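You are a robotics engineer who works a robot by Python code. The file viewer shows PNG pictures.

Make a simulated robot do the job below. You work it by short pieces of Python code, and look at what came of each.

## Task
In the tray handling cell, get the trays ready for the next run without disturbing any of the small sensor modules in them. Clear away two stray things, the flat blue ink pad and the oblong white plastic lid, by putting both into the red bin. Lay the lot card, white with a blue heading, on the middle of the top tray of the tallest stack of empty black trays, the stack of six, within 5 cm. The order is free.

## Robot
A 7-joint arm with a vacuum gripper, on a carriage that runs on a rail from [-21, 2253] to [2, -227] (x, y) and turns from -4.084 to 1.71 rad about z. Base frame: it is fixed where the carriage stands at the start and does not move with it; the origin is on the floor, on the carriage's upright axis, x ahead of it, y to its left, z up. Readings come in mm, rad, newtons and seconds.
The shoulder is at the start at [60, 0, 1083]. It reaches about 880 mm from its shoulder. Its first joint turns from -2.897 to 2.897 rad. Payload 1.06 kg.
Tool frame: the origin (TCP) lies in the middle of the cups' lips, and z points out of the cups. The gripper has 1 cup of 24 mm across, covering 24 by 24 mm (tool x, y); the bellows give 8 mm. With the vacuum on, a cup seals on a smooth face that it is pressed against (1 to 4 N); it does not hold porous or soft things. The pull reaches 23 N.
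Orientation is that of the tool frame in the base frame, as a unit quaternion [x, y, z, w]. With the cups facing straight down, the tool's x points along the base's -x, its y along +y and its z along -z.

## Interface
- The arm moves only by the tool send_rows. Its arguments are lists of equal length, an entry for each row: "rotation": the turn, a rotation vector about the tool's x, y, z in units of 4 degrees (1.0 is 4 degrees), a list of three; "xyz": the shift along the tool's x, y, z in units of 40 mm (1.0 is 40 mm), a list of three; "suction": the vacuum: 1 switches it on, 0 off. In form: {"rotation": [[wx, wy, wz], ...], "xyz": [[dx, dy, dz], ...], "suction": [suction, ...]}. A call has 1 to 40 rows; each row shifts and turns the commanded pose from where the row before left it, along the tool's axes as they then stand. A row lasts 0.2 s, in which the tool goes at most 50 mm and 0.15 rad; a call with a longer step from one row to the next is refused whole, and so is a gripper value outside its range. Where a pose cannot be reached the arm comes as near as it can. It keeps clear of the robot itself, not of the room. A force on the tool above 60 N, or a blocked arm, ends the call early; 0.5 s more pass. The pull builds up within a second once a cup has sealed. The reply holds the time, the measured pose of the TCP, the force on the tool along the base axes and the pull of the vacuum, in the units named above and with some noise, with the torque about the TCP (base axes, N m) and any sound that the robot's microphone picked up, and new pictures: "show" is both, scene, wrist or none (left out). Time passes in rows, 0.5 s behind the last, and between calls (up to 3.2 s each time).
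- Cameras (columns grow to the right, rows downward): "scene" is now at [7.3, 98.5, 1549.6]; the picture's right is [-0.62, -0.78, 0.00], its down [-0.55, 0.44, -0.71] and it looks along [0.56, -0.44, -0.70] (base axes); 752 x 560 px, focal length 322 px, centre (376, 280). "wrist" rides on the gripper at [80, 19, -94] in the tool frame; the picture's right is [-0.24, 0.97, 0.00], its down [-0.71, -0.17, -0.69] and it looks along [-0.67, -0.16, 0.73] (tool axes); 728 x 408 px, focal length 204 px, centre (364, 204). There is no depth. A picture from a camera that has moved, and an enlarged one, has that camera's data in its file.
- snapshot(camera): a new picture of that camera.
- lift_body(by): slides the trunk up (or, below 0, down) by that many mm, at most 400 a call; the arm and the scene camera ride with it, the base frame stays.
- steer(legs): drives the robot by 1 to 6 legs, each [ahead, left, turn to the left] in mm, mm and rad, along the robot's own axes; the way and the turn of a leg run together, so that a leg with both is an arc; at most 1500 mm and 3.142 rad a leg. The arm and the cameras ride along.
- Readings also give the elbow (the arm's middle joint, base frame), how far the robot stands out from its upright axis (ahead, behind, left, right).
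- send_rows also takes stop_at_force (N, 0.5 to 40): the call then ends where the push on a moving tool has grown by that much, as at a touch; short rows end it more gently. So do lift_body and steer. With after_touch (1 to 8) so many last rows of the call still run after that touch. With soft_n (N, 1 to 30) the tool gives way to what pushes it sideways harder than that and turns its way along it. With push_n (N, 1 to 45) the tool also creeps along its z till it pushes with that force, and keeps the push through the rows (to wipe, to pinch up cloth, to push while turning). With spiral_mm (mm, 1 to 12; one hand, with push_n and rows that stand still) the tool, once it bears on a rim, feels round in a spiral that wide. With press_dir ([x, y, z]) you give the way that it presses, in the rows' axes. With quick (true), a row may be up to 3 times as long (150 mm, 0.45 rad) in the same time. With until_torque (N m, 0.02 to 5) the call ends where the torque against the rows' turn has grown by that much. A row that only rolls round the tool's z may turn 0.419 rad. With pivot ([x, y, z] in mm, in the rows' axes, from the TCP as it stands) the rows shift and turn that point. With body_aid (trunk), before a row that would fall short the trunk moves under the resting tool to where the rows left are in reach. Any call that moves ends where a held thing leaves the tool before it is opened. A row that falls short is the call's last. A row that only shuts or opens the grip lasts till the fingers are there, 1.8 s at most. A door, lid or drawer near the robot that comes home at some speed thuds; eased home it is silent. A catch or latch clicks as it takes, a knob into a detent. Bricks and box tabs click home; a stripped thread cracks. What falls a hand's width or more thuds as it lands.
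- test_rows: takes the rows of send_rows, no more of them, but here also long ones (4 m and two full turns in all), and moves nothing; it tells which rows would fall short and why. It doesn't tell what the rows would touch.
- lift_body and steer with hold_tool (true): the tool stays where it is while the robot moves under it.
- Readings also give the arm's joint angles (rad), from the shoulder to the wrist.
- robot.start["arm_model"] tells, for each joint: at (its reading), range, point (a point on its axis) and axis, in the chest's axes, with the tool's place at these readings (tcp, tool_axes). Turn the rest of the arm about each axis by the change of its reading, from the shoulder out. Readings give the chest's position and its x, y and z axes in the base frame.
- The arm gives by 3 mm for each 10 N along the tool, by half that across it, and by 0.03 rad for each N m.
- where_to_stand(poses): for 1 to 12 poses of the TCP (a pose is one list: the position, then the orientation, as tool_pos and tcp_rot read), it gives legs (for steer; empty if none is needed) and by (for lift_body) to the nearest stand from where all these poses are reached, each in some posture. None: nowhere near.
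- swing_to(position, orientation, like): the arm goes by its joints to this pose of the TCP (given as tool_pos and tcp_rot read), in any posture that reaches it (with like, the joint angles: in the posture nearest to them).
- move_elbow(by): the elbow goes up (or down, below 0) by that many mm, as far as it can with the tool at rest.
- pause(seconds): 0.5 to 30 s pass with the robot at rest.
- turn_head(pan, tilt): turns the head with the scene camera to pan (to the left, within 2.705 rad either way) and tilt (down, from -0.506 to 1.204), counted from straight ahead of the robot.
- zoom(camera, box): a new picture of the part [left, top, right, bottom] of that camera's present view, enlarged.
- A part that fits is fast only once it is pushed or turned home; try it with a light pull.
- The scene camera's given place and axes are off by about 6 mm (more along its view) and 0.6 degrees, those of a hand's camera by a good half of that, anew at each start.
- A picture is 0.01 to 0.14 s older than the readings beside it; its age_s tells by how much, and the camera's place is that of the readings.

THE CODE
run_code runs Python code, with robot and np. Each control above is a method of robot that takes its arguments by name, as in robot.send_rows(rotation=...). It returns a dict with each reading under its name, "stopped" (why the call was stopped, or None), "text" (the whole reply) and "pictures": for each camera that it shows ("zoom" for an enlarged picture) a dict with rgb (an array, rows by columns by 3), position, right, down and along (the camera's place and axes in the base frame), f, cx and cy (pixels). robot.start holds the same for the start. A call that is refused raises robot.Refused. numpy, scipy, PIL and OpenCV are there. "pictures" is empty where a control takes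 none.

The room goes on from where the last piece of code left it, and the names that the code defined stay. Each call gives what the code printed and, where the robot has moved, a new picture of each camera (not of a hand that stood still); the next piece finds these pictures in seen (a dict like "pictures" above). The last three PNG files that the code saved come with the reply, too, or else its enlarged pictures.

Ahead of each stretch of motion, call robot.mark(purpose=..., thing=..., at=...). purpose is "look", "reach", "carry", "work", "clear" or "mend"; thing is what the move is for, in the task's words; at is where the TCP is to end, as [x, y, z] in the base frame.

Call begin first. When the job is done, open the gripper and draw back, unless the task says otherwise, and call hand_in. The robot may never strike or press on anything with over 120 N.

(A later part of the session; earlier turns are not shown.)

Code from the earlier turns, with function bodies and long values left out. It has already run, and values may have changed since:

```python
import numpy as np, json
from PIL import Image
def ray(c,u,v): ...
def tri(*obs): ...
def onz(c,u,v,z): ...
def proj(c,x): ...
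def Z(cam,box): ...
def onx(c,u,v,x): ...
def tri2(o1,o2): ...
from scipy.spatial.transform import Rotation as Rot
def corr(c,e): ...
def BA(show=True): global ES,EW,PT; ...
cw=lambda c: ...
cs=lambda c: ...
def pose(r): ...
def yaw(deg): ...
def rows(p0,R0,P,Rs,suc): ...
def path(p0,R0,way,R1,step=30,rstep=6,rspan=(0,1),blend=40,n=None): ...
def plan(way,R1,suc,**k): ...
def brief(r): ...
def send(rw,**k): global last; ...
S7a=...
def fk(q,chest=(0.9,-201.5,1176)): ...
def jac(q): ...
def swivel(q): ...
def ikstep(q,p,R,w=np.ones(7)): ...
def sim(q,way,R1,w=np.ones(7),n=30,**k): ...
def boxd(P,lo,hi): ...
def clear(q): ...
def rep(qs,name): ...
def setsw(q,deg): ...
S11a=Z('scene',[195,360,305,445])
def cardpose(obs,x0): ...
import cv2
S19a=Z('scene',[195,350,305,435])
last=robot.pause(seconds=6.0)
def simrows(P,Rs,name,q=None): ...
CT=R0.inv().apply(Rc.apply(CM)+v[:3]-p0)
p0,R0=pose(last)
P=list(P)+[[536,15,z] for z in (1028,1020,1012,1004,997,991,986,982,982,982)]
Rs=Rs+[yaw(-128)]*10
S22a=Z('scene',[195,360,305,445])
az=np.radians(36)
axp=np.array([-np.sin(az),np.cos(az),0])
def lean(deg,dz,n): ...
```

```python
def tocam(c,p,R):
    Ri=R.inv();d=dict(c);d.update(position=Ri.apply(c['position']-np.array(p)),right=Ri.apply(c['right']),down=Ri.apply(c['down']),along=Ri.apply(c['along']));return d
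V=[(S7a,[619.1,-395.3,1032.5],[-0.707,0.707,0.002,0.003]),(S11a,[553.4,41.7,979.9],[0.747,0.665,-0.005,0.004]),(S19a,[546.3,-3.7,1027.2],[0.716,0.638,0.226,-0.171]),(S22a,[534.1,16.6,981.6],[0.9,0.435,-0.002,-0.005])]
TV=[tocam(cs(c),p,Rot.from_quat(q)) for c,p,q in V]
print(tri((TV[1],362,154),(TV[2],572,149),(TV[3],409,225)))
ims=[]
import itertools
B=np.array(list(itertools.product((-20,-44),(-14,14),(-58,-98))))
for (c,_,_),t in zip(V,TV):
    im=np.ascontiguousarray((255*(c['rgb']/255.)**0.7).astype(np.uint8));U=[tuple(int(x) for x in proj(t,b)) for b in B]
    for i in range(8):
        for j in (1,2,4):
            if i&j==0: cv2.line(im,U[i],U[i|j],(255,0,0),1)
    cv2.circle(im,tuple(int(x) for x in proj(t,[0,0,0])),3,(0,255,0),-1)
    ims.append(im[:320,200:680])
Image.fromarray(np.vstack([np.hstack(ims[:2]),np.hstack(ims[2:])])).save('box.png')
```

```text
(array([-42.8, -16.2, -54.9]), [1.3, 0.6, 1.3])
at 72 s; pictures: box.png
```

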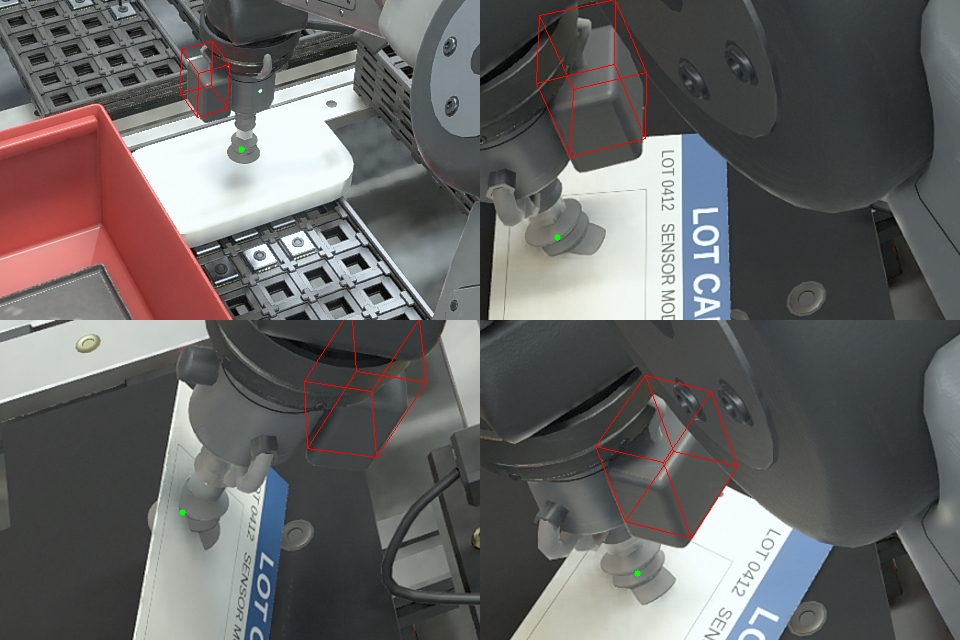

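```python
az=np.radians(253);axp=np.array([-np.sin(az),np.cos(az),0])
p0,R0=pose(last)
P,Rs=path(p0,R0,[[552,22,983]],yaw(-92),step=20,rstep=7)
P=list(P)+[[552,22,983]]*9;Rs=Rs+[Rot.from_rotvec(axp*np.radians(a))*yaw(-92) for a in (2,4,6,8,10,12,14,14,14)]
q=simrows(P,Rs,'lean')
simrows([[552,22,983]]*10,[Rot.from_rotvec(axp*np.radians(a))*yaw(-92) for a in np.linspace(16,42,10)],'more',q)
robot.mark(purpose='mend',thing='lot card',at=[552,22,983])
send(rows(p0,R0,P,Rs,0))
W24a=Z('wrist',[185,120,445,280])
S24a=Z('scene',[195,360,305,445])
W24b=Z('wrist',[320,170,400,250])
```

```text
lean clear R,L [305.  55.] end [-0.16  0.73  0.26  1.68  0.04  0.61  1.92] [-10. -40.] [ 303. -153. 1400.]
more clear R,L [173. 123.] end [0.43 0.92 0.81 1.86 0.26 0.27 1.41] [ -35. -145.] [ 325. -293. 1357.]
{'stopped': None, 'time_s': 75.5, 'tool_pos': [552.7, 23.5, 985.3], 'tcp_rot': [0.717, 0.689, 0.094, -0.058], 'force': [0.0, 4.1, 9.6], 'torque': [-0.41, 0.62, -0.3], 'pull': 0.0, 'joint angles': [-0.188, 0.735, 0.237, 1.653, 0.04, 0.642, 1.934], 'elbow': [306.0, -149.7, 1399.7], 'chest position': [0.3, -201.3, 1176.6]}
['mean force: [-0.27, 4.72, 8.85]', "joints allow a turn about the tool's z of: [1.745, -5.76]"]
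at 76 s; pictures: scene, wrist, 144_zoom.png, 145_zoom.png, 146_zoom.png
```

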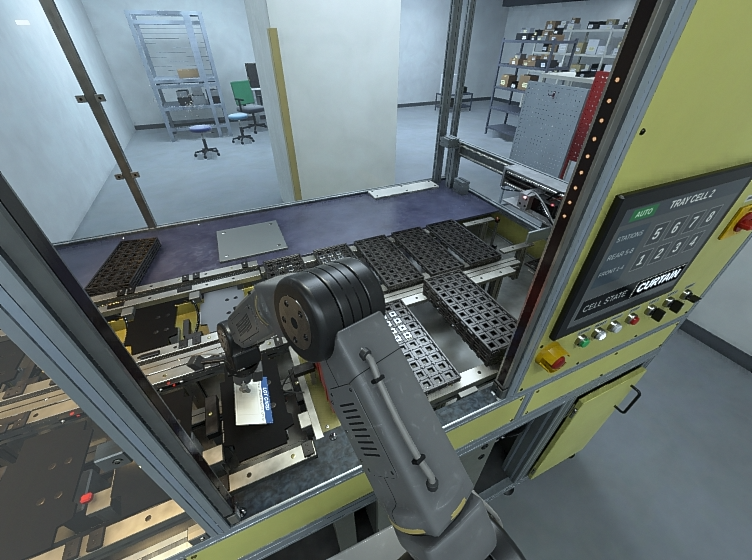

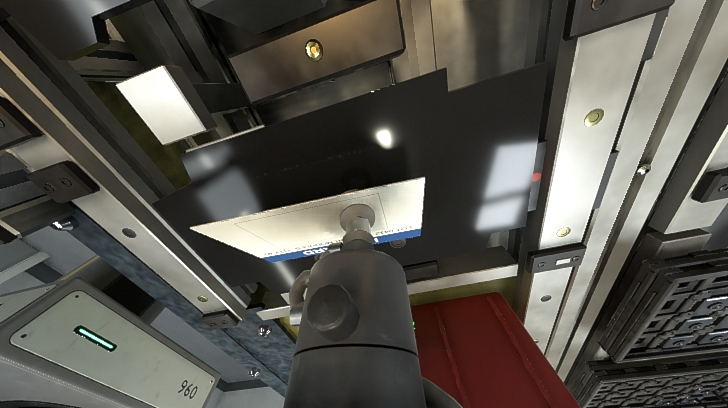

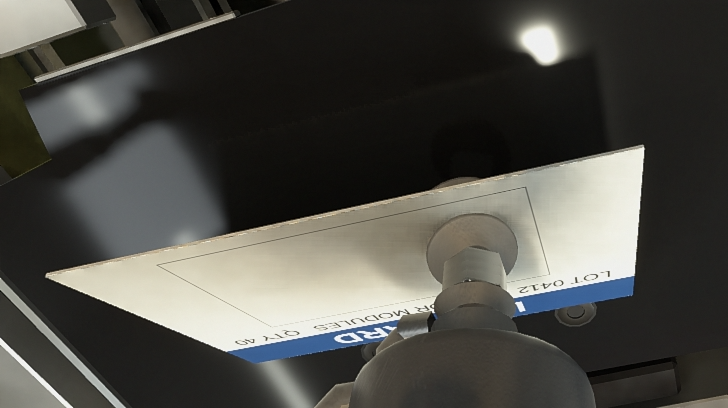

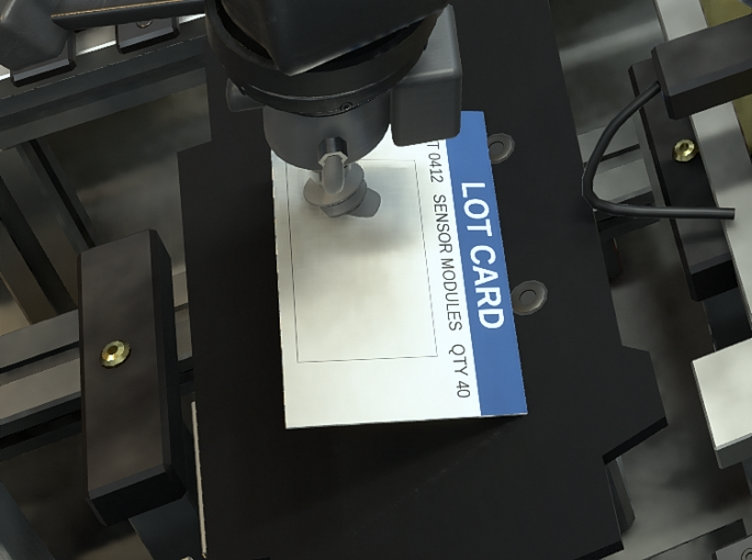

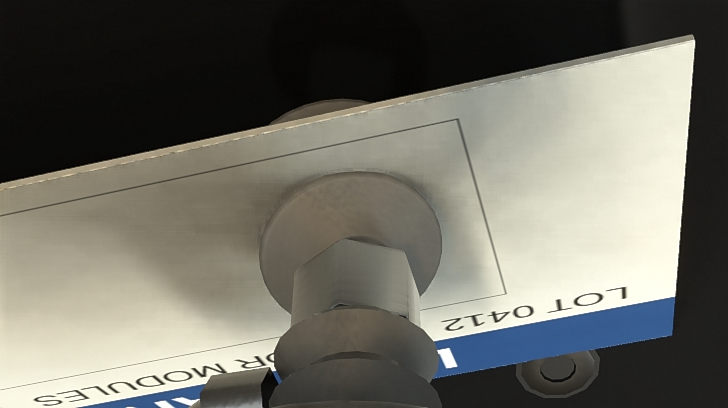

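```python
lean(8,-1,5)
W25a=Z('wrist',[165,120,465,300])
S25a=Z('scene',[195,360,305,445])
W25b=Z('wrist',[320,170,400,250])
```

```text
{'stopped': None, 'time_s': 77.0, 'tool_pos': [552.8, 24.4, 987.8], 'tcp_rot': [0.711, 0.68, 0.152, -0.091], 'force': [0.6, 7.0, 16.1], 'torque': [-0.76, 0.78, -0.3], 'pull': 0.0, 'joint angles': [-0.052, 0.73, 0.354, 1.717, 0.131, 0.536, 1.806], 'elbow': [306.8, -176.2, 1405.5], 'chest position': [0.4, -201.6, 1178.3]}
['mean force: [0.29, 6.45, 16.44]', "joints allow a turn about the tool's z of: [1.92, -5.76]"]
at 77 s; pictures: scene, wrist, 149_zoom.png, 150_zoom.png, 151_zoom.png
```

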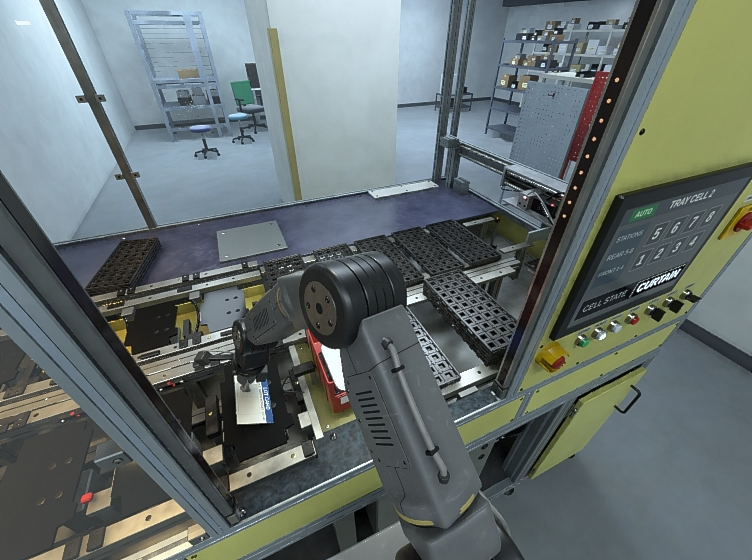

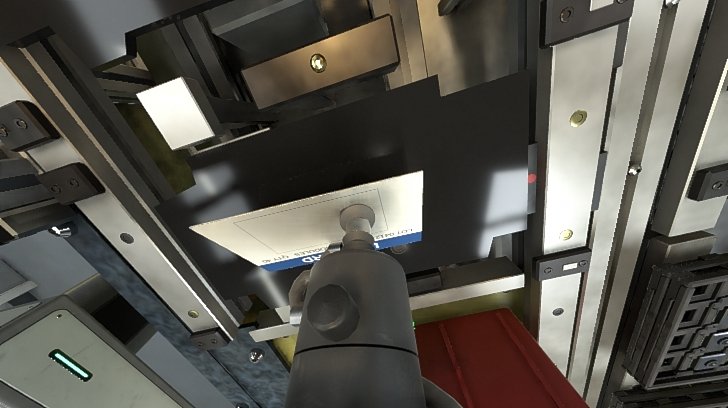

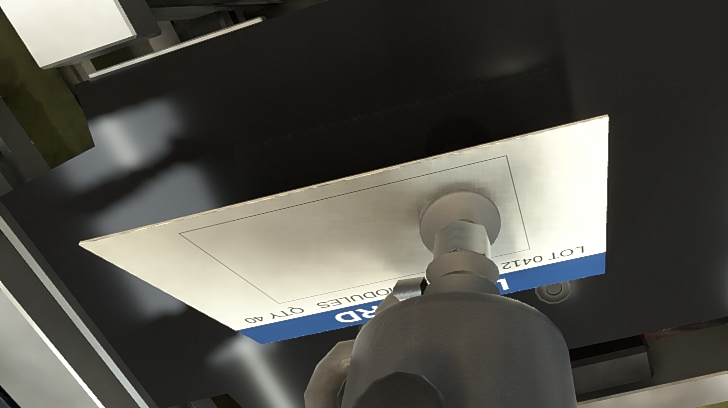

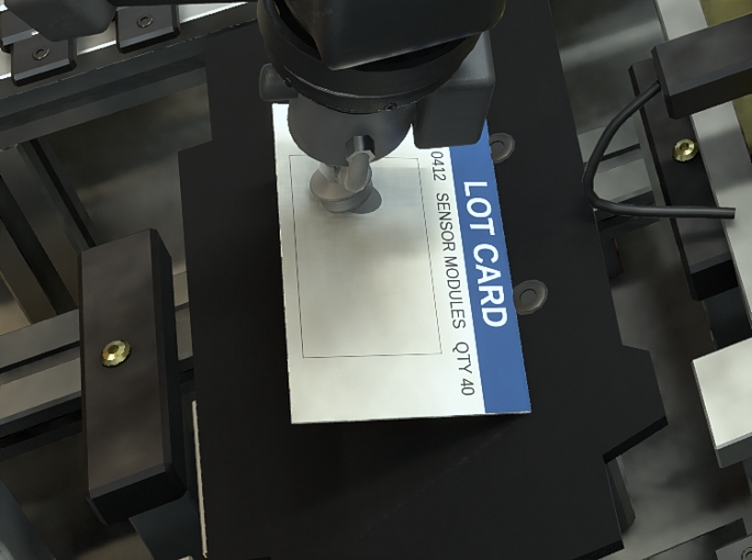

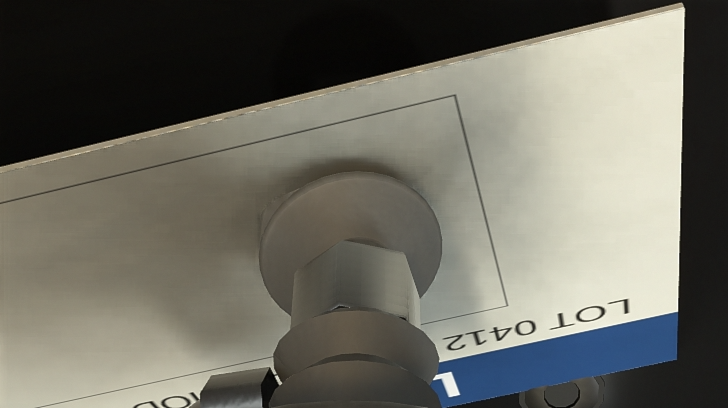

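```python
def rel(v):
    tp,Rt=pose(last);Rc=Rot.from_rotvec(v[3:]);n=Rt.inv().apply(Rc.apply([0,0,1]))
    print('TCP in card',Rc.inv().apply(tp-v[:3]).round(1),'normal',Rc.apply([0,0,1]).round(3),'normal in tool (deg)',np.degrees(np.arcsin(n[:2])).round(1))
c=cw(W25a);d=cs(S25a)
v=cardpose([(c,0,605,274),(c,1,260,344),(c,2,79,243),(c,3,608,117),(d,1,531,411),(d,2,291,423),(d,3,272,104)],[525,10,990,.5,0,0]);rel(v)
S25b=Z('scene',[222,368,270,404])
```

```text
centre [522.2   6.9 991.1] rot [29.8 -0.3 -2. ] res 3.1
[[ 584.5  -28.2  971.9]
 [ 457.6  -23.9  972.4]
 [ 460.    42.1 1010.3]
 [ 586.9   37.8 1009.8]]
TCP in card [ 30.   14.5 -12. ] normal [-0.013 -0.498  0.867] normal in tool (deg) [-10.    4.7]
at 77 s; pictures: 153_zoom.png
```

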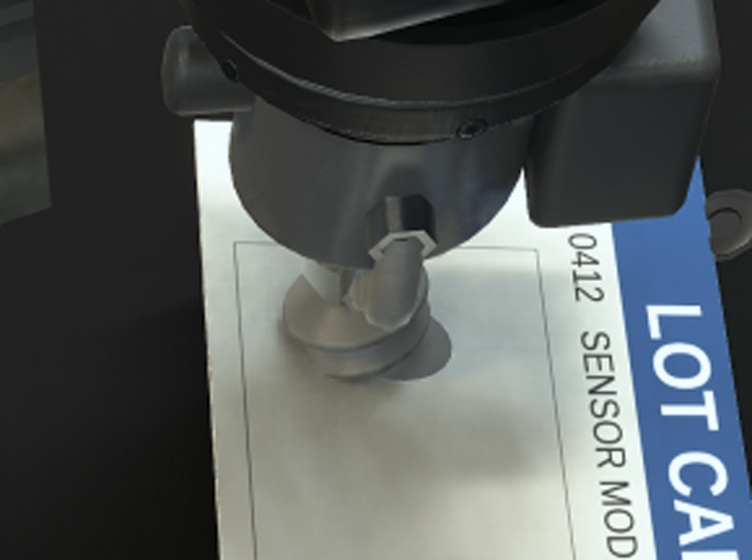

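```python
lean(7,-1,5)
W26a=Z('wrist',[165,120,465,300])
S26a=Z('scene',[195,360,305,445])
S26b=Z('scene',[222,368,270,404])
```

```text
{'stopped': None, 'time_s': 78.5, 'tool_pos': [552.7, 24.8, 989.2], 'tcp_rot': [0.703, 0.672, 0.201, -0.115], 'force': [-1.3, 8.3, 20.1], 'torque': [-1.04, 0.8, -0.45], 'pull': 0.2, 'joint angles': [0.093, 0.754, 0.497, 1.768, 0.161, 0.443, 1.719], 'elbow': [310.7, -209.9, 1397.1], 'chest position': [-0.1, -201.6, 1178.4]}
['mean force: [-1.62, 8.63, 21.86]', "joints allow a turn about the tool's z of: [1.92, -5.585]"]
at 79 s; pictures: scene, wrist, 155_zoom.png, 156_zoom.png, 157_zoom.png
```

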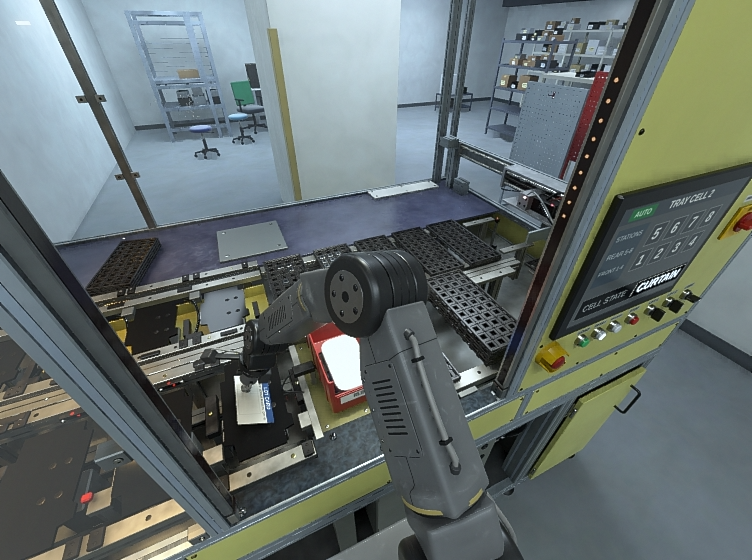

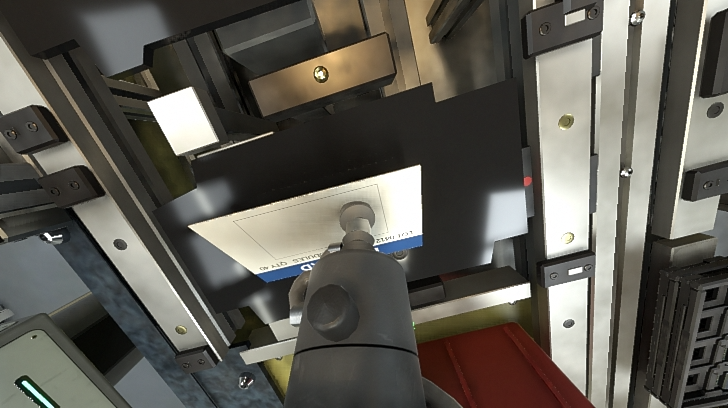

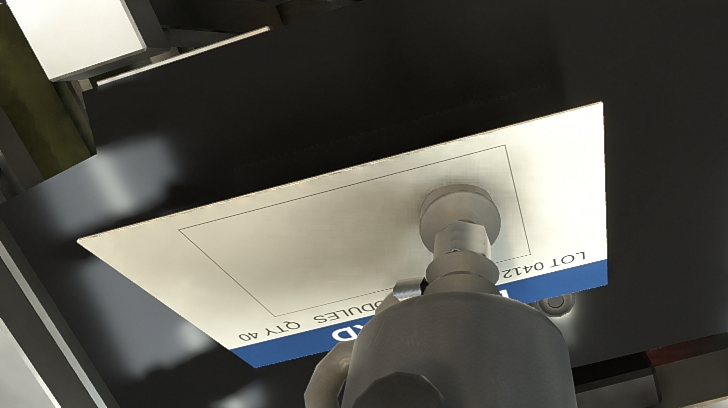

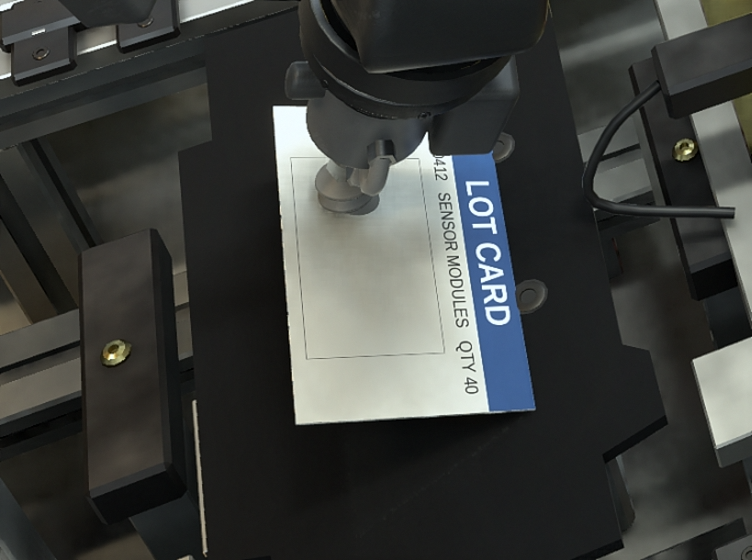

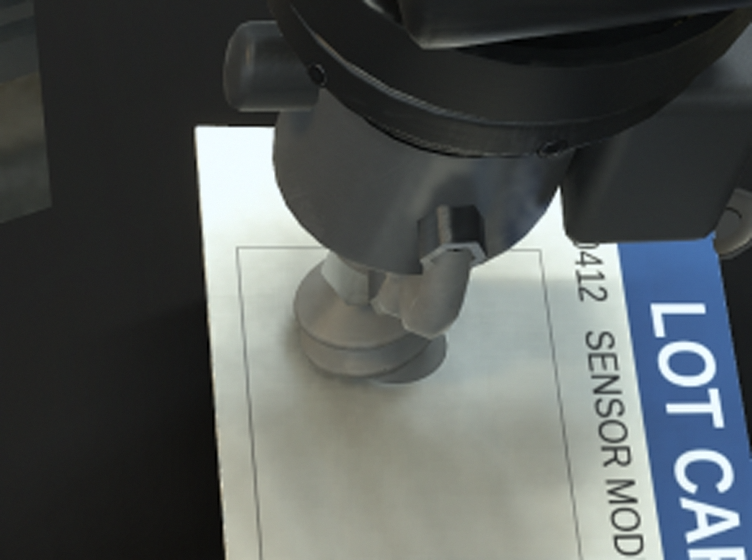

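```python
lean(4,-3,5)
W27a=Z('wrist',[165,120,465,320])
S27a=Z('scene',[195,360,305,445])
S27b=Z('scene',[222,368,270,404])
```

```text
{'stopped': None, 'time_s': 80.0, 'tool_pos': [552.8, 25.0, 988.8], 'tcp_rot': [0.697, 0.667, 0.231, -0.127], 'force': [-0.3, 7.4, 27.4], 'torque': [-1.37, 0.79, -0.37], 'pull': 0.0, 'joint angles': [0.171, 0.777, 0.571, 1.794, 0.192, 0.391, 1.649], 'elbow': [319.2, -226.2, 1392.6], 'chest position': [-1.0, -200.3, 1178.4]}
['mean force: [0.2, 8.82, 27.71]', "joints allow a turn about the tool's z of: [2.094, -5.585]"]
at 80 s; pictures: scene, wrist, 160_zoom.png, 161_zoom.png, 162_zoom.png
```

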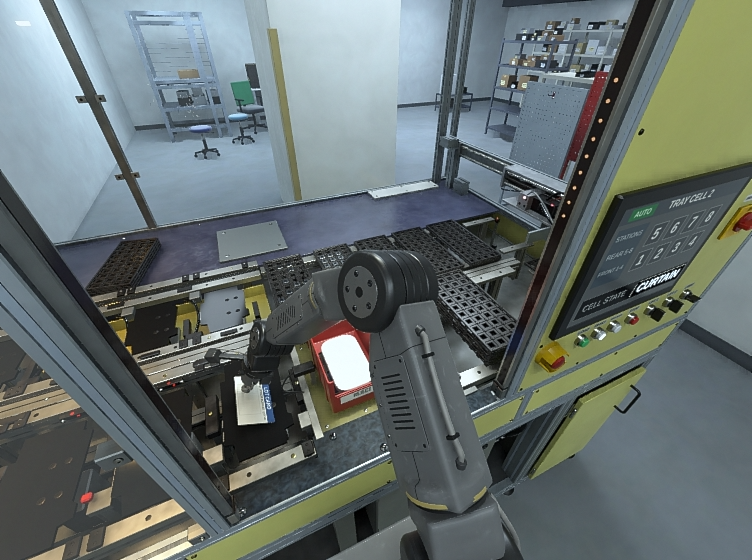

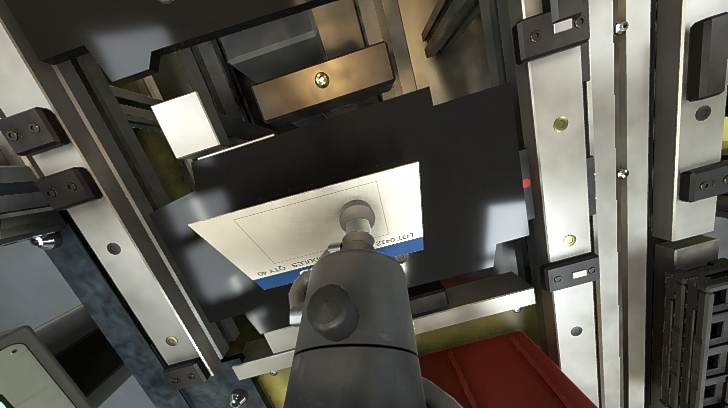

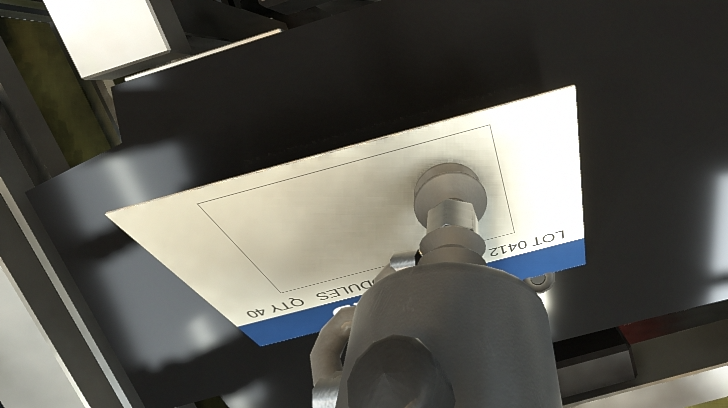

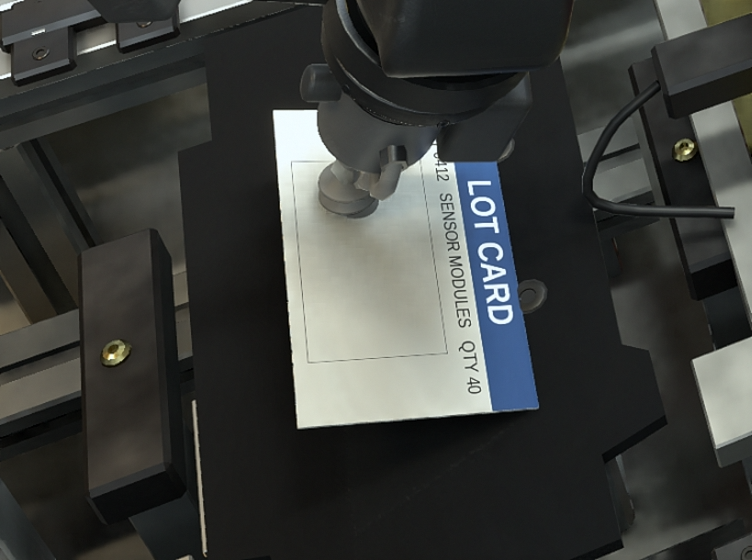

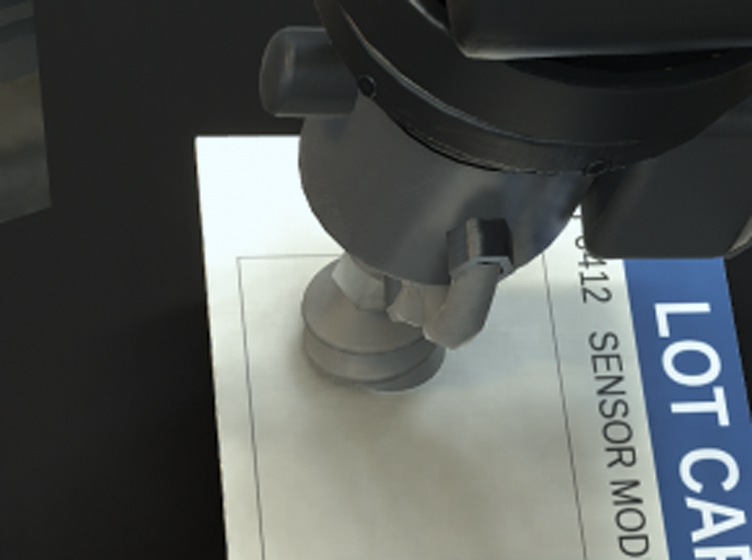

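```python
c=cw(W27a);d=cs(S27a)
v=cardpose([(c,0,584,264),(c,1,260,347),(c,2,105,214),(c,3,576,86),(d,1,538,408),(d,2,297,428),(d,3,273,110)],[525,10,990,.5,0,0]);rel(v)
lean(3,-4,5)
W28a=Z('wrist',[165,120,465,320])
S28a=Z('scene',[195,360,305,445])
S28b=Z('scene',[222,368,270,404])
```

```text
centre [522.3   6.  990.6] rot [27.7  0.5 -1.3] res 3.5
[[ 584.8  -29.   972. ]
 [ 457.8  -26.4  973.8]
 [ 459.7   41.  1009.2]
 [ 586.7   38.4 1007.4]]
TCP in card [ 30.2  16.7 -10.3] normal [ 0.003 -0.465  0.885] normal in tool (deg) [1.7 9. ]
{'stopped': None, 'time_s': 81.5, 'tool_pos': [553.1, 24.7, 988.0], 'tcp_rot': [0.692, 0.663, 0.248, -0.137], 'force': [-0.5, 9.2, 36.3], 'torque': [-1.91, 0.94, -0.49], 'pull': 0.1, 'joint angles': [0.222, 0.799, 0.62, 1.806, 0.208, 0.363, 1.606], 'elbow': [318.0, -236.7, 1387.0], 'chest position': [-1.5, -200.5, 1178.4]}
['mean force: [-0.4, 8.92, 35.84]', "joints allow a turn about the tool's z of: [2.094, -5.585]"]
at 82 s; pictures: scene, wrist, 165_zoom.png, 166_zoom.png, 167_zoom.png
```

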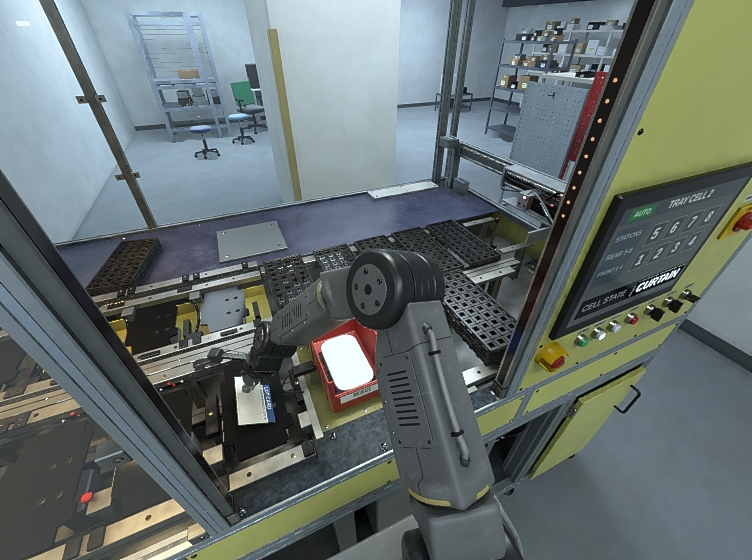

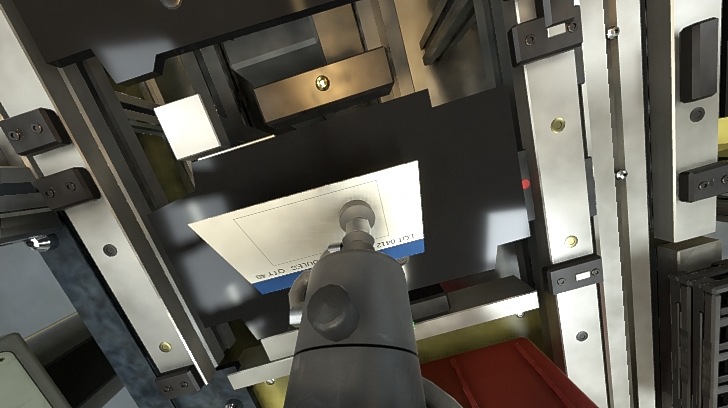

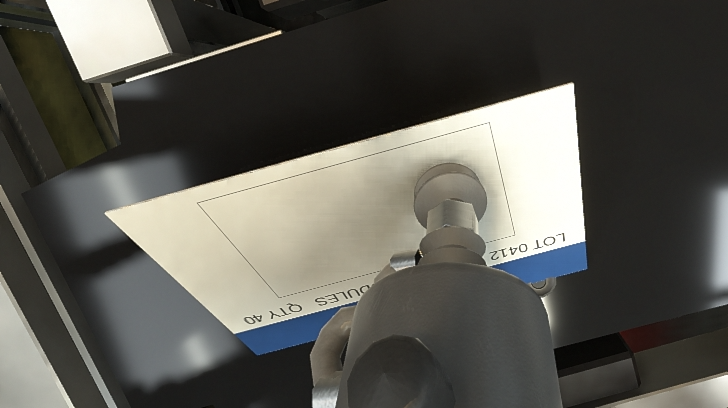

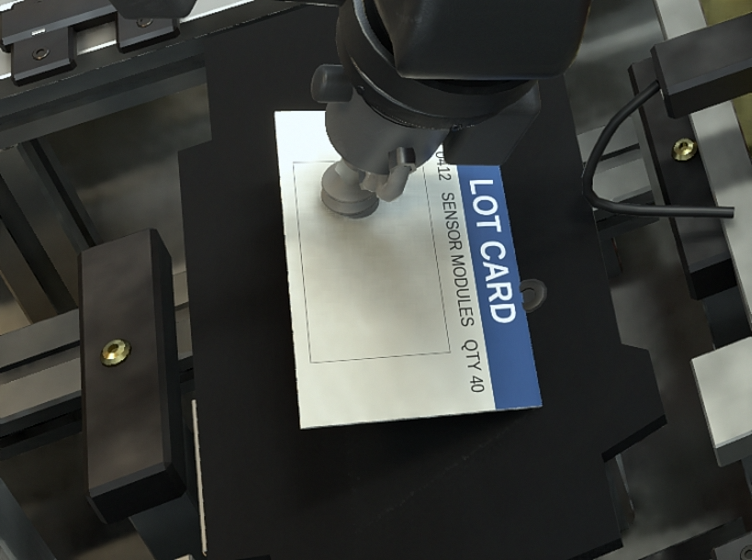

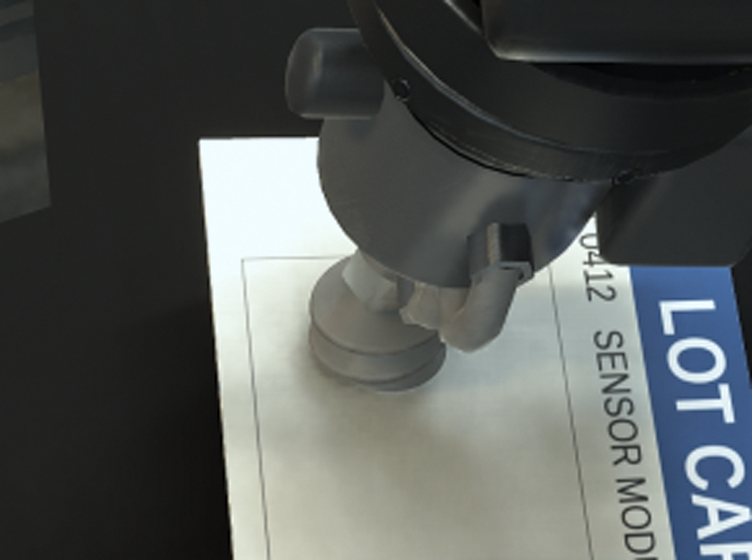

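```python
lean(3,0,4)
W29a=Z('wrist',[165,120,465,320])
S29a=Z('scene',[195,360,305,445])
S29b=Z('scene',[222,368,270,404])
```

```text
{'stopped': None, 'time_s': 82.9, 'tool_pos': [553.7, 24.0, 974.6], 'tcp_rot': [0.676, 0.658, 0.29, -0.163], 'force': [-0.9, 1.3, 7.2], 'torque': [-0.19, 0.04, 0.01], 'pull': 0.1, 'joint angles': [0.358, 0.902, 0.749, 1.836, 0.216, 0.288, 1.482], 'elbow': [330.1, -275.3, 1360.4], 'chest position': [0.8, -200.8, 1178.8]}
['mean force: [0.46, 2.0, 7.82]', "joints allow a turn about the tool's z of: [2.269, -5.585]"]
at 83 s; pictures: scene, wrist, 170_zoom.png, 171_zoom.png, 172_zoom.png
```

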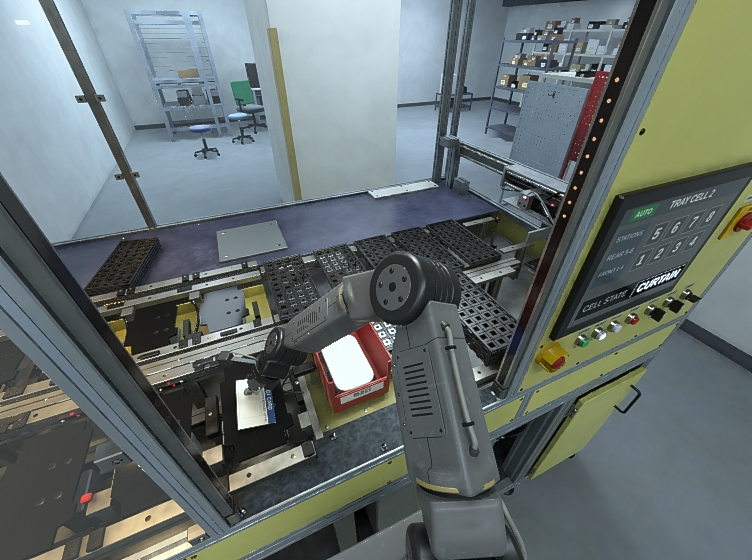

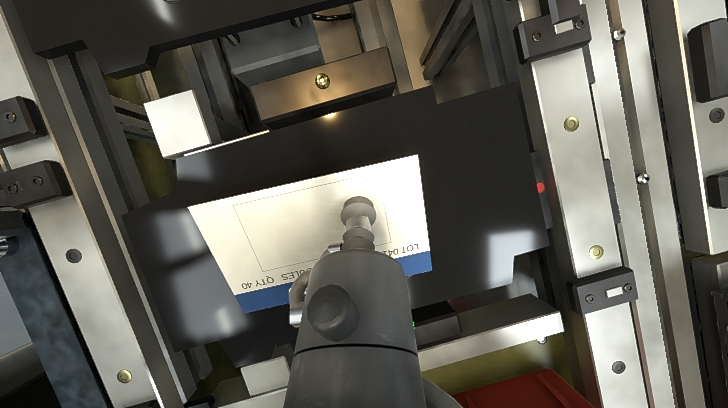

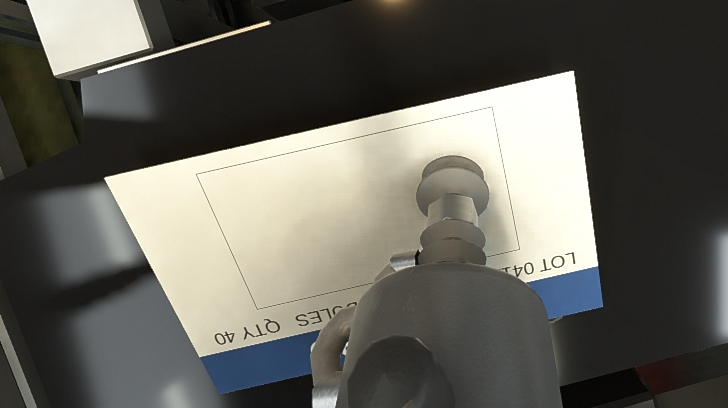

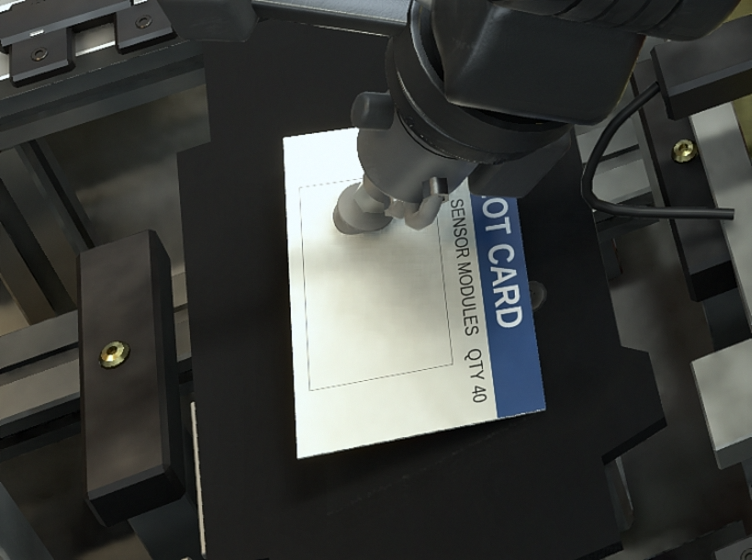

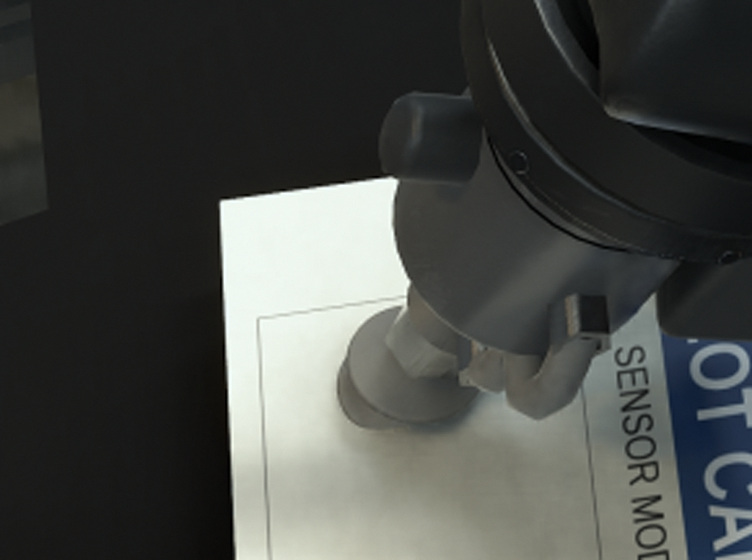

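```python
c=cw(W29a);d=cs(S29a)
v=cardpose([(c,0,603,307),(c,1,219,394),(c,2,104,178),(c,3,573,71),(d,1,545,409),(d,2,297,458),(d,3,283,137)],[525,10,990,.3,0,0]);rel(v)
def binclear(q):
    p,R,J,A=fk(q);t=np.linspace(0,2*np.pi,36)[:,None];pts=[]
    for h,r_ in ((105,36),(130,42),(165,42)): pts.append(p-R[:,2]*h+r_*(np.cos(t)*R[:,0]+np.sin(t)*R[:,1]))
    e=np.cross(A[5],R[:,2])
    for s_ in (-38,0,38): pts.append(J[5]+A[5]*s_+37*(np.cos(t)*e+np.sin(t)*R[:,2]))
    X=np.vstack(pts);return np.linalg.norm(np.maximum(0,np.maximum(np.array([432,-303,940])-X,X-np.array([668,-153,1074]))),axis=1).min()
p0,R0=pose(last)
for L in (48,52):
    RL=Rot.from_euler('x',L,degrees=True)*yaw(-92)
    P,Rs=path(p0,R0,[[553,32,992],[553,22,1014]],RL,step=7,rstep=3,rspan=(.3,1),blend=12)
    q=np.array(last['joint angles']);qs=[]
    for a_,b_ in zip(P,Rs): q=ikstep(q,a_,b_);qs.append(q)
    rep(qs,L);print(len(P),[round(binclear(x)) for x in qs],np.abs(np.diff(qs,axis=0)).max(0).round(2))
```

```text
centre [521.8   5.5 983.1] rot [14.2 -0.3 -2.5] res 3.8
[[583.6 -34.2 973.8]
 [456.7 -28.6 973.7]
 [460.   45.2 992.4]
 [586.9  39.6 992.5]]
TCP in card [ 31.   17.2 -13.1] normal [-0.011 -0.246  0.969] normal in tool (deg) [23.1  9.5]
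48 clear R,L [158. 187.] end [0.48 0.97 0.86 1.72 0.28 0.6  1.46] [ -39. -147.] [ 329. -308. 1343.]
10 [41, 44, 49, 50, 47, 43, 39, 35, 32, 31] [0.03 0.02 0.03 0.02 0.01 0.05 0.01]
52 clear R,L [141. 187.] end [0.53 1.03 0.91 1.72 0.29 0.59 1.41] [ -43. -159.] [ 331. -325. 1327.]
12 [40, 43, 47, 51, 48, 43, 38, 32, 26, 21, 18, 17] [0.03 0.02 0.03 0.02 0.01 0.04 0.02]
at 83 s; pictures: none, as the robot has not moved
```

```python
RL=Rot.from_euler('x',49,degrees=True)*yaw(-92)
robot.mark(purpose='mend',thing='lot card',at=[553,20,1018])
p0,R0=pose(last)
P,Rs=path(p0,R0,[[553,29,994],[553,20,1020]],RL,step=7,rstep=3,rspan=(.3,1),blend=12)
send(rows(p0,R0,P,Rs,0))
W30a=Z('wrist',[165,120,465,320])
S30a=Z('scene',[195,355,305,440])
```

```text
{'stopped': None, 'time_s': 85.2, 'tool_pos': [554.0, 19.0, 1017.2], 'tcp_rot': [0.657, 0.63, 0.288, -0.298], 'force': [-0.8, 0.3, 0.9], 'torque': [-0.03, 0.0, 0.01], 'pull': 0.1, 'joint angles': [0.492, 0.979, 0.874, 1.728, 0.293, 0.6, 1.438], 'elbow': [328.9, -311.3, 1341.6], 'chest position': [1.2, -200.7, 1178.8]}
["joints allow a turn about the tool's z of: [1.92, -5.411]"]
at 85 s; pictures: scene, wrist, 175_zoom.png, 176_zoom.png
```

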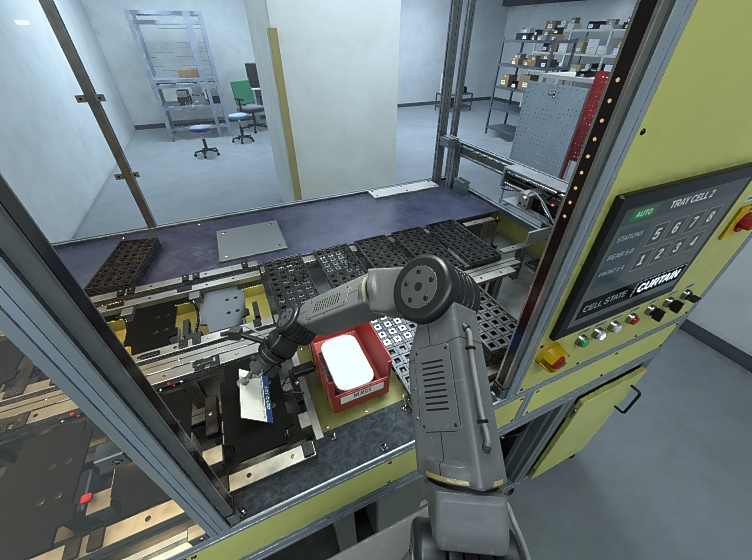

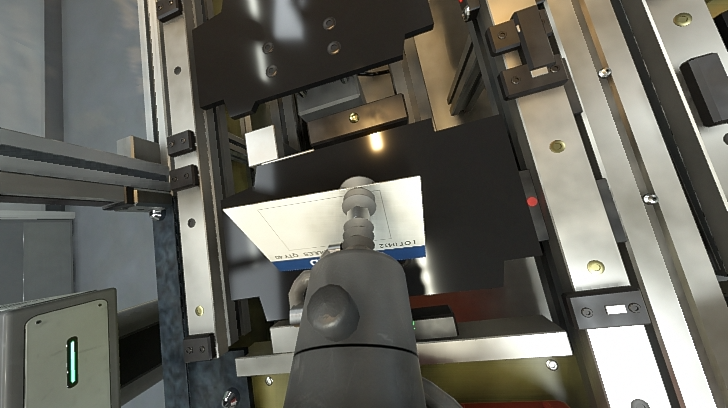

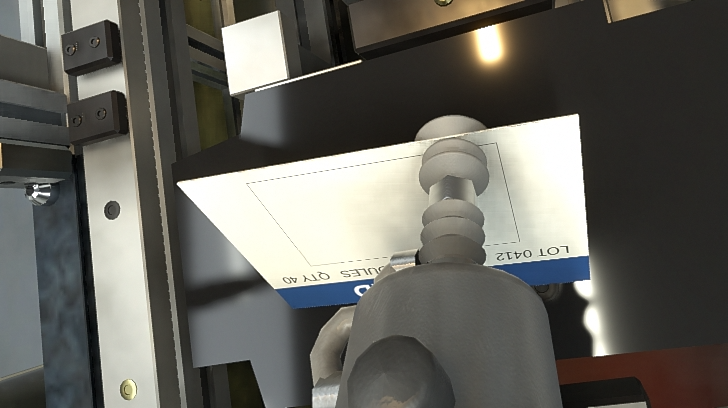

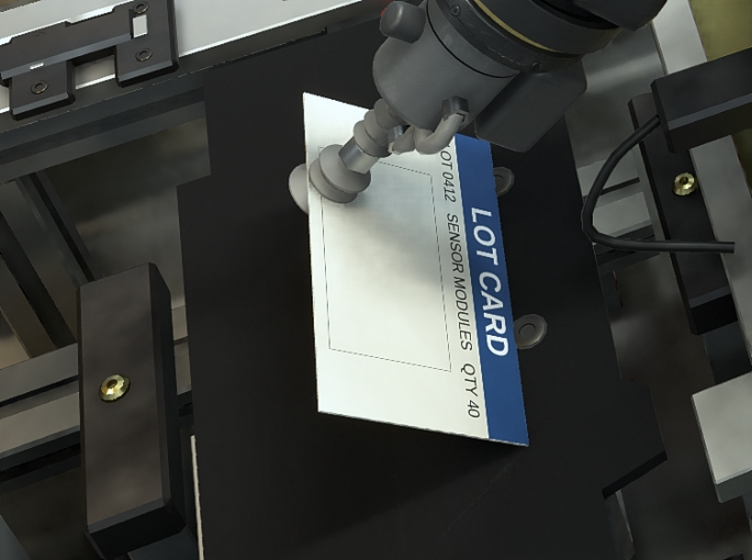

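```python
c=cw(W30a);d=cs(S30a)
v=cardpose([(c,0,589,278),(c,1,294,309),(c,2,177,182),(c,3,579,115),(d,1,528,445),(d,2,318,410),(d,3,304,93)],[525,10,1000,.9,0,0]);rel(v)
Rc=Rot.from_rotvec(v[3:]);u=Rc.apply([0,1,0]);p0,R0=pose(last)
need=38.1-Rc.inv().apply(p0-v[:3])[1]+15;print(u,need)
robot.mark(purpose='mend',thing='lot card',at=(p0+u*need).round().tolist())
P=[p0+u*need*t for t in np.linspace(1/7,1,7)]
send(rows(p0,R0,P,[R0]*len(P),0))
S31a=Z('scene',[195,355,305,445])
```

```text
centre [ 522.4    0.3 1001. ] rot [46.2 -0.4 -2.9] res 3.6
[[ 584.2  -29.   972.6]
 [ 457.3  -23.   974.3]
 [ 460.5   29.6 1029.3]
 [ 587.4   23.6 1027.6]]
TCP in card [30.5 26.  -3.1] normal [-0.025 -0.722  0.692] normal in tool (deg) [ 2.7 -1.4]
[0.04244758 0.69041463 0.72216746] 27.119985036211254
{'stopped': None, 'time_s': 86.9, 'tool_pos': [551.6, 37.3, 1037.1], 'tcp_rot': [0.657, 0.63, 0.288, -0.298], 'force': [0.3, 0.0, -0.7], 'torque': [-0.01, 0.02, 0.01], 'pull': 0.1, 'joint angles': [0.457, 0.939, 0.881, 1.721, 0.312, 0.606, 1.48], 'elbow': [328.9, -301.4, 1355.6], 'chest position': [1.2, -200.6, 1178.8]}
["joints allow a turn about the tool's z of: [1.92, -5.411]"]
at 87 s; pictures: scene, wrist, 179_zoom.png
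```

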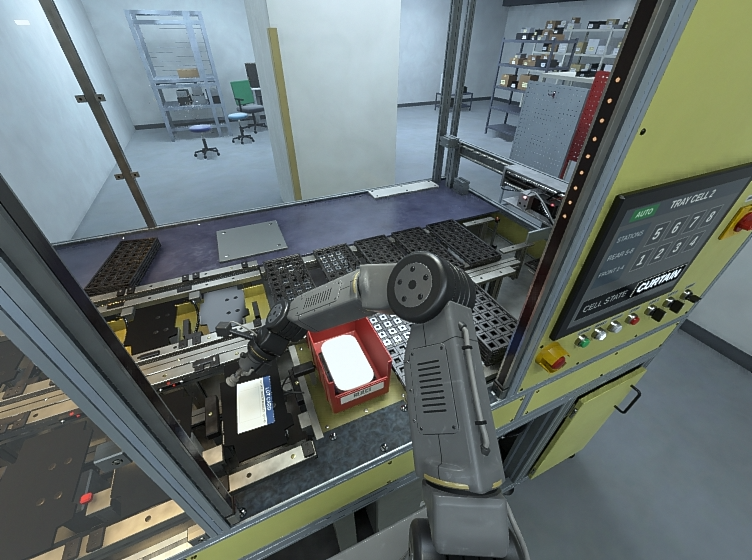

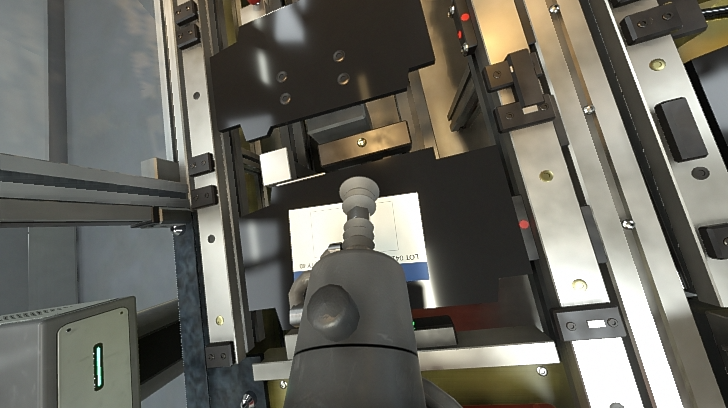

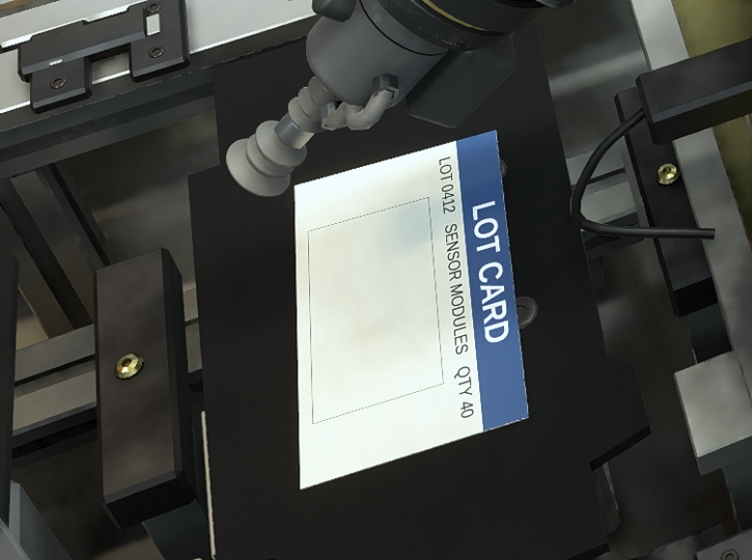

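```python
W31=seen['wrist'];d=cs(S31a)
cor=np.array([onz(d,*p,971) for p in [(496,130),(528,417),(300,488),(295,185)]]);print(cor,cor.mean(0))
print([onz(cw(W31),*p,971) for p in [(428,280),(289,210),(417,193)]])
e=(cor[0]-cor[1]+cor[3]-cor[2]);cang=np.degrees(np.arctan2(e[1],e[0]));print(cang)
G=cor.mean(0)[:2];RG=yaw(-90+cang)
p0,R0=pose(last)
P,Rs=path(p0,R0,[[*G,1010],[*G,984]],RG,step=15,rstep=7,rspan=(0,.8),blend=15)
q=simrows(P,Rs,'regrip');print(len(P))
q=simrows([[*G,z] for z in np.linspace(984,1125,10)],[RG]*10,'lift',q)
for sw in (20,28):
    qe=setsw(sim(q,[[548,-590,1100]],yaw(-90))[-1],sw)
    qs=[q+(qe-q)*t for t in np.linspace(0,1,11)];rep(qs,'swing')
    print([fk(x)[0].round().tolist()+[round(np.degrees(np.arccos(-fk(x)[1][2,2].clip(-1,1))))] for x in qs])
    rep(sim(qe,[[546,-614,1070],[546,-614,1036]],yaw(-90)),'place')
```

```text
[[585.2 -39.3 971. ]
 [458.2 -30.2 971. ]
 [463.8  45.8 971. ]
 [590.8  36.7 971. ]] [524.5    3.25 971.  ]
[array([583.9, -34.9, 971. ]), array([461.9,  51.2, 971. ]), array([590.2,  41.8, 971. ])]
-4.098441082712557
regrip clear R,L [169.  92.] end [-0.24  0.7   0.23  1.69 -0.21  0.77  2.21] [ -8. -33.] [ 294. -135. 1405.]
12
lift clear R,L [315.  89.] end [-0.21  0.48  0.28  1.59 -0.14  1.09  2.16] [ -8. -29.] [ 240. -154. 1453.]
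swing clear R,L [53. 89.] end [ 0.47  0.92 -0.44  0.97  0.35  1.32  0.74] [20. 43.] [ 307. -343. 1351.]
[[524.0, 3.0, 1125.0, 0], [557.0, -50.0, 1120.0, 1], [584.0, -107.0, 1115.0, 2], [603.0, -168.0, 1111.0, 3], [616.0, -230.0, 1107.0, 3], [621.0, -294.0, 1104.0, 3], [619.0, -357.0, 1101.0, 3], [610.0, -419.0, 1100.0, 3], [595.0, -479.0, 1099.0, 2], [574.0, -537.0, 1099.0, 1], [548.0, -590.0, 1100.0, 0]]
place clear R,L [ 39. 285.] end [ 0.52  1.04 -0.42  0.94  0.38  1.24  0.7 ] [20. 42.] [ 316. -364. 1316.]
swing clear R,L [62. 89.] end [ 0.39  0.95 -0.6   0.97  0.49  1.34  0.68] [28. 59.] [ 318. -331. 1344.]
[[524.0, 3.0, 1125.0, 0], [557.0, -52.0, 1118.0, 2], [583.0, -111.0, 1111.0, 3], [602.0, -172.0, 1105.0, 4], [613.0, -236.0, 1100.0, 5], [617.0, -300.0, 1097.0, 5], [615.0, -363.0, 1095.0, 4], [606.0, -424.0, 1094.0, 4], [591.0, -483.0, 1095.0, 3], [572.0, -539.0, 1097.0, 1], [548.0, -590.0, 1100.0, 0]]
place clear R,L [ 49. 280.] end [ 0.45  1.07 -0.58  0.94  0.52  1.26  0.64] [29. 57.] [ 327. -352. 1309.]
at 87 s; pictures: none, as the robot has not moved
```

```python
G=np.array([524,6.5]);RG=yaw(-94.1)
robot.mark(purpose='reach',thing='lot card',at=[524,6.5,970])
send(plan([[*G,1010],[*G,984]],RG,0,step=15,rstep=7,rspan=(0,.8),blend=15))
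p0,R0=pose(last)
P=[[*G,z] for z in np.arange(p0[2]-2.5,961,-2.5)]
send(rows(p0,R0,P,[RG]*len(P),0),stop_at_force=3.0)
W32a=Z('wrist',[185,100,465,280])
S32a=Z('scene',[222,378,282,423])
```

```text
{'stopped': None, 'time_s': 89.6, 'tool_pos': [526.4, 7.1, 984.3], 'tcp_rot': [0.732, 0.681, 0.0, 0.0], 'force': [-0.2, -0.9, 0.5], 'torque': [0.02, 0.03, -0.01], 'pull': 0.0, 'joint angles': [-0.251, 0.714, 0.227, 1.674, -0.213, 0.778, 2.217], 'elbow': [297.8, -133.0, 1404.9], 'chest position': [1.3, -200.7, 1178.8]}
["joints allow a turn about the tool's z of: [1.571, -5.76]"]
{'stopped': "stopped in row 8: the force on the tool changed by as much as was asked; the commanded pose now lies on the row's line, as far along as the tool got", 'time_s': 91.7, 'tool_pos': [524.7, 7.4, 970.3], 'tcp_rot': [0.732, 0.681, 0.0, 0.0], 'force': [1.2, 0.3, 3.0], 'torque': [0.02, 0.0, 0.02], 'pull': 0.1, 'joint angles': [-0.26, 0.735, 0.216, 1.686, -0.216, 0.745, 2.222], 'elbow': [303.7, -130.3, 1401.9], 'chest position': [1.1, -200.8, 1178.7]}
["joints allow a turn about the tool's z of: [1.571, -5.76]", "stopped in row 8: the force on the tool changed by as much as was asked; the commanded pose now lies on the row's line, as far along as the tool got"]
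at 92 s; pictures: scene, wrist, 183_zoom.png, 184_zoom.png
```

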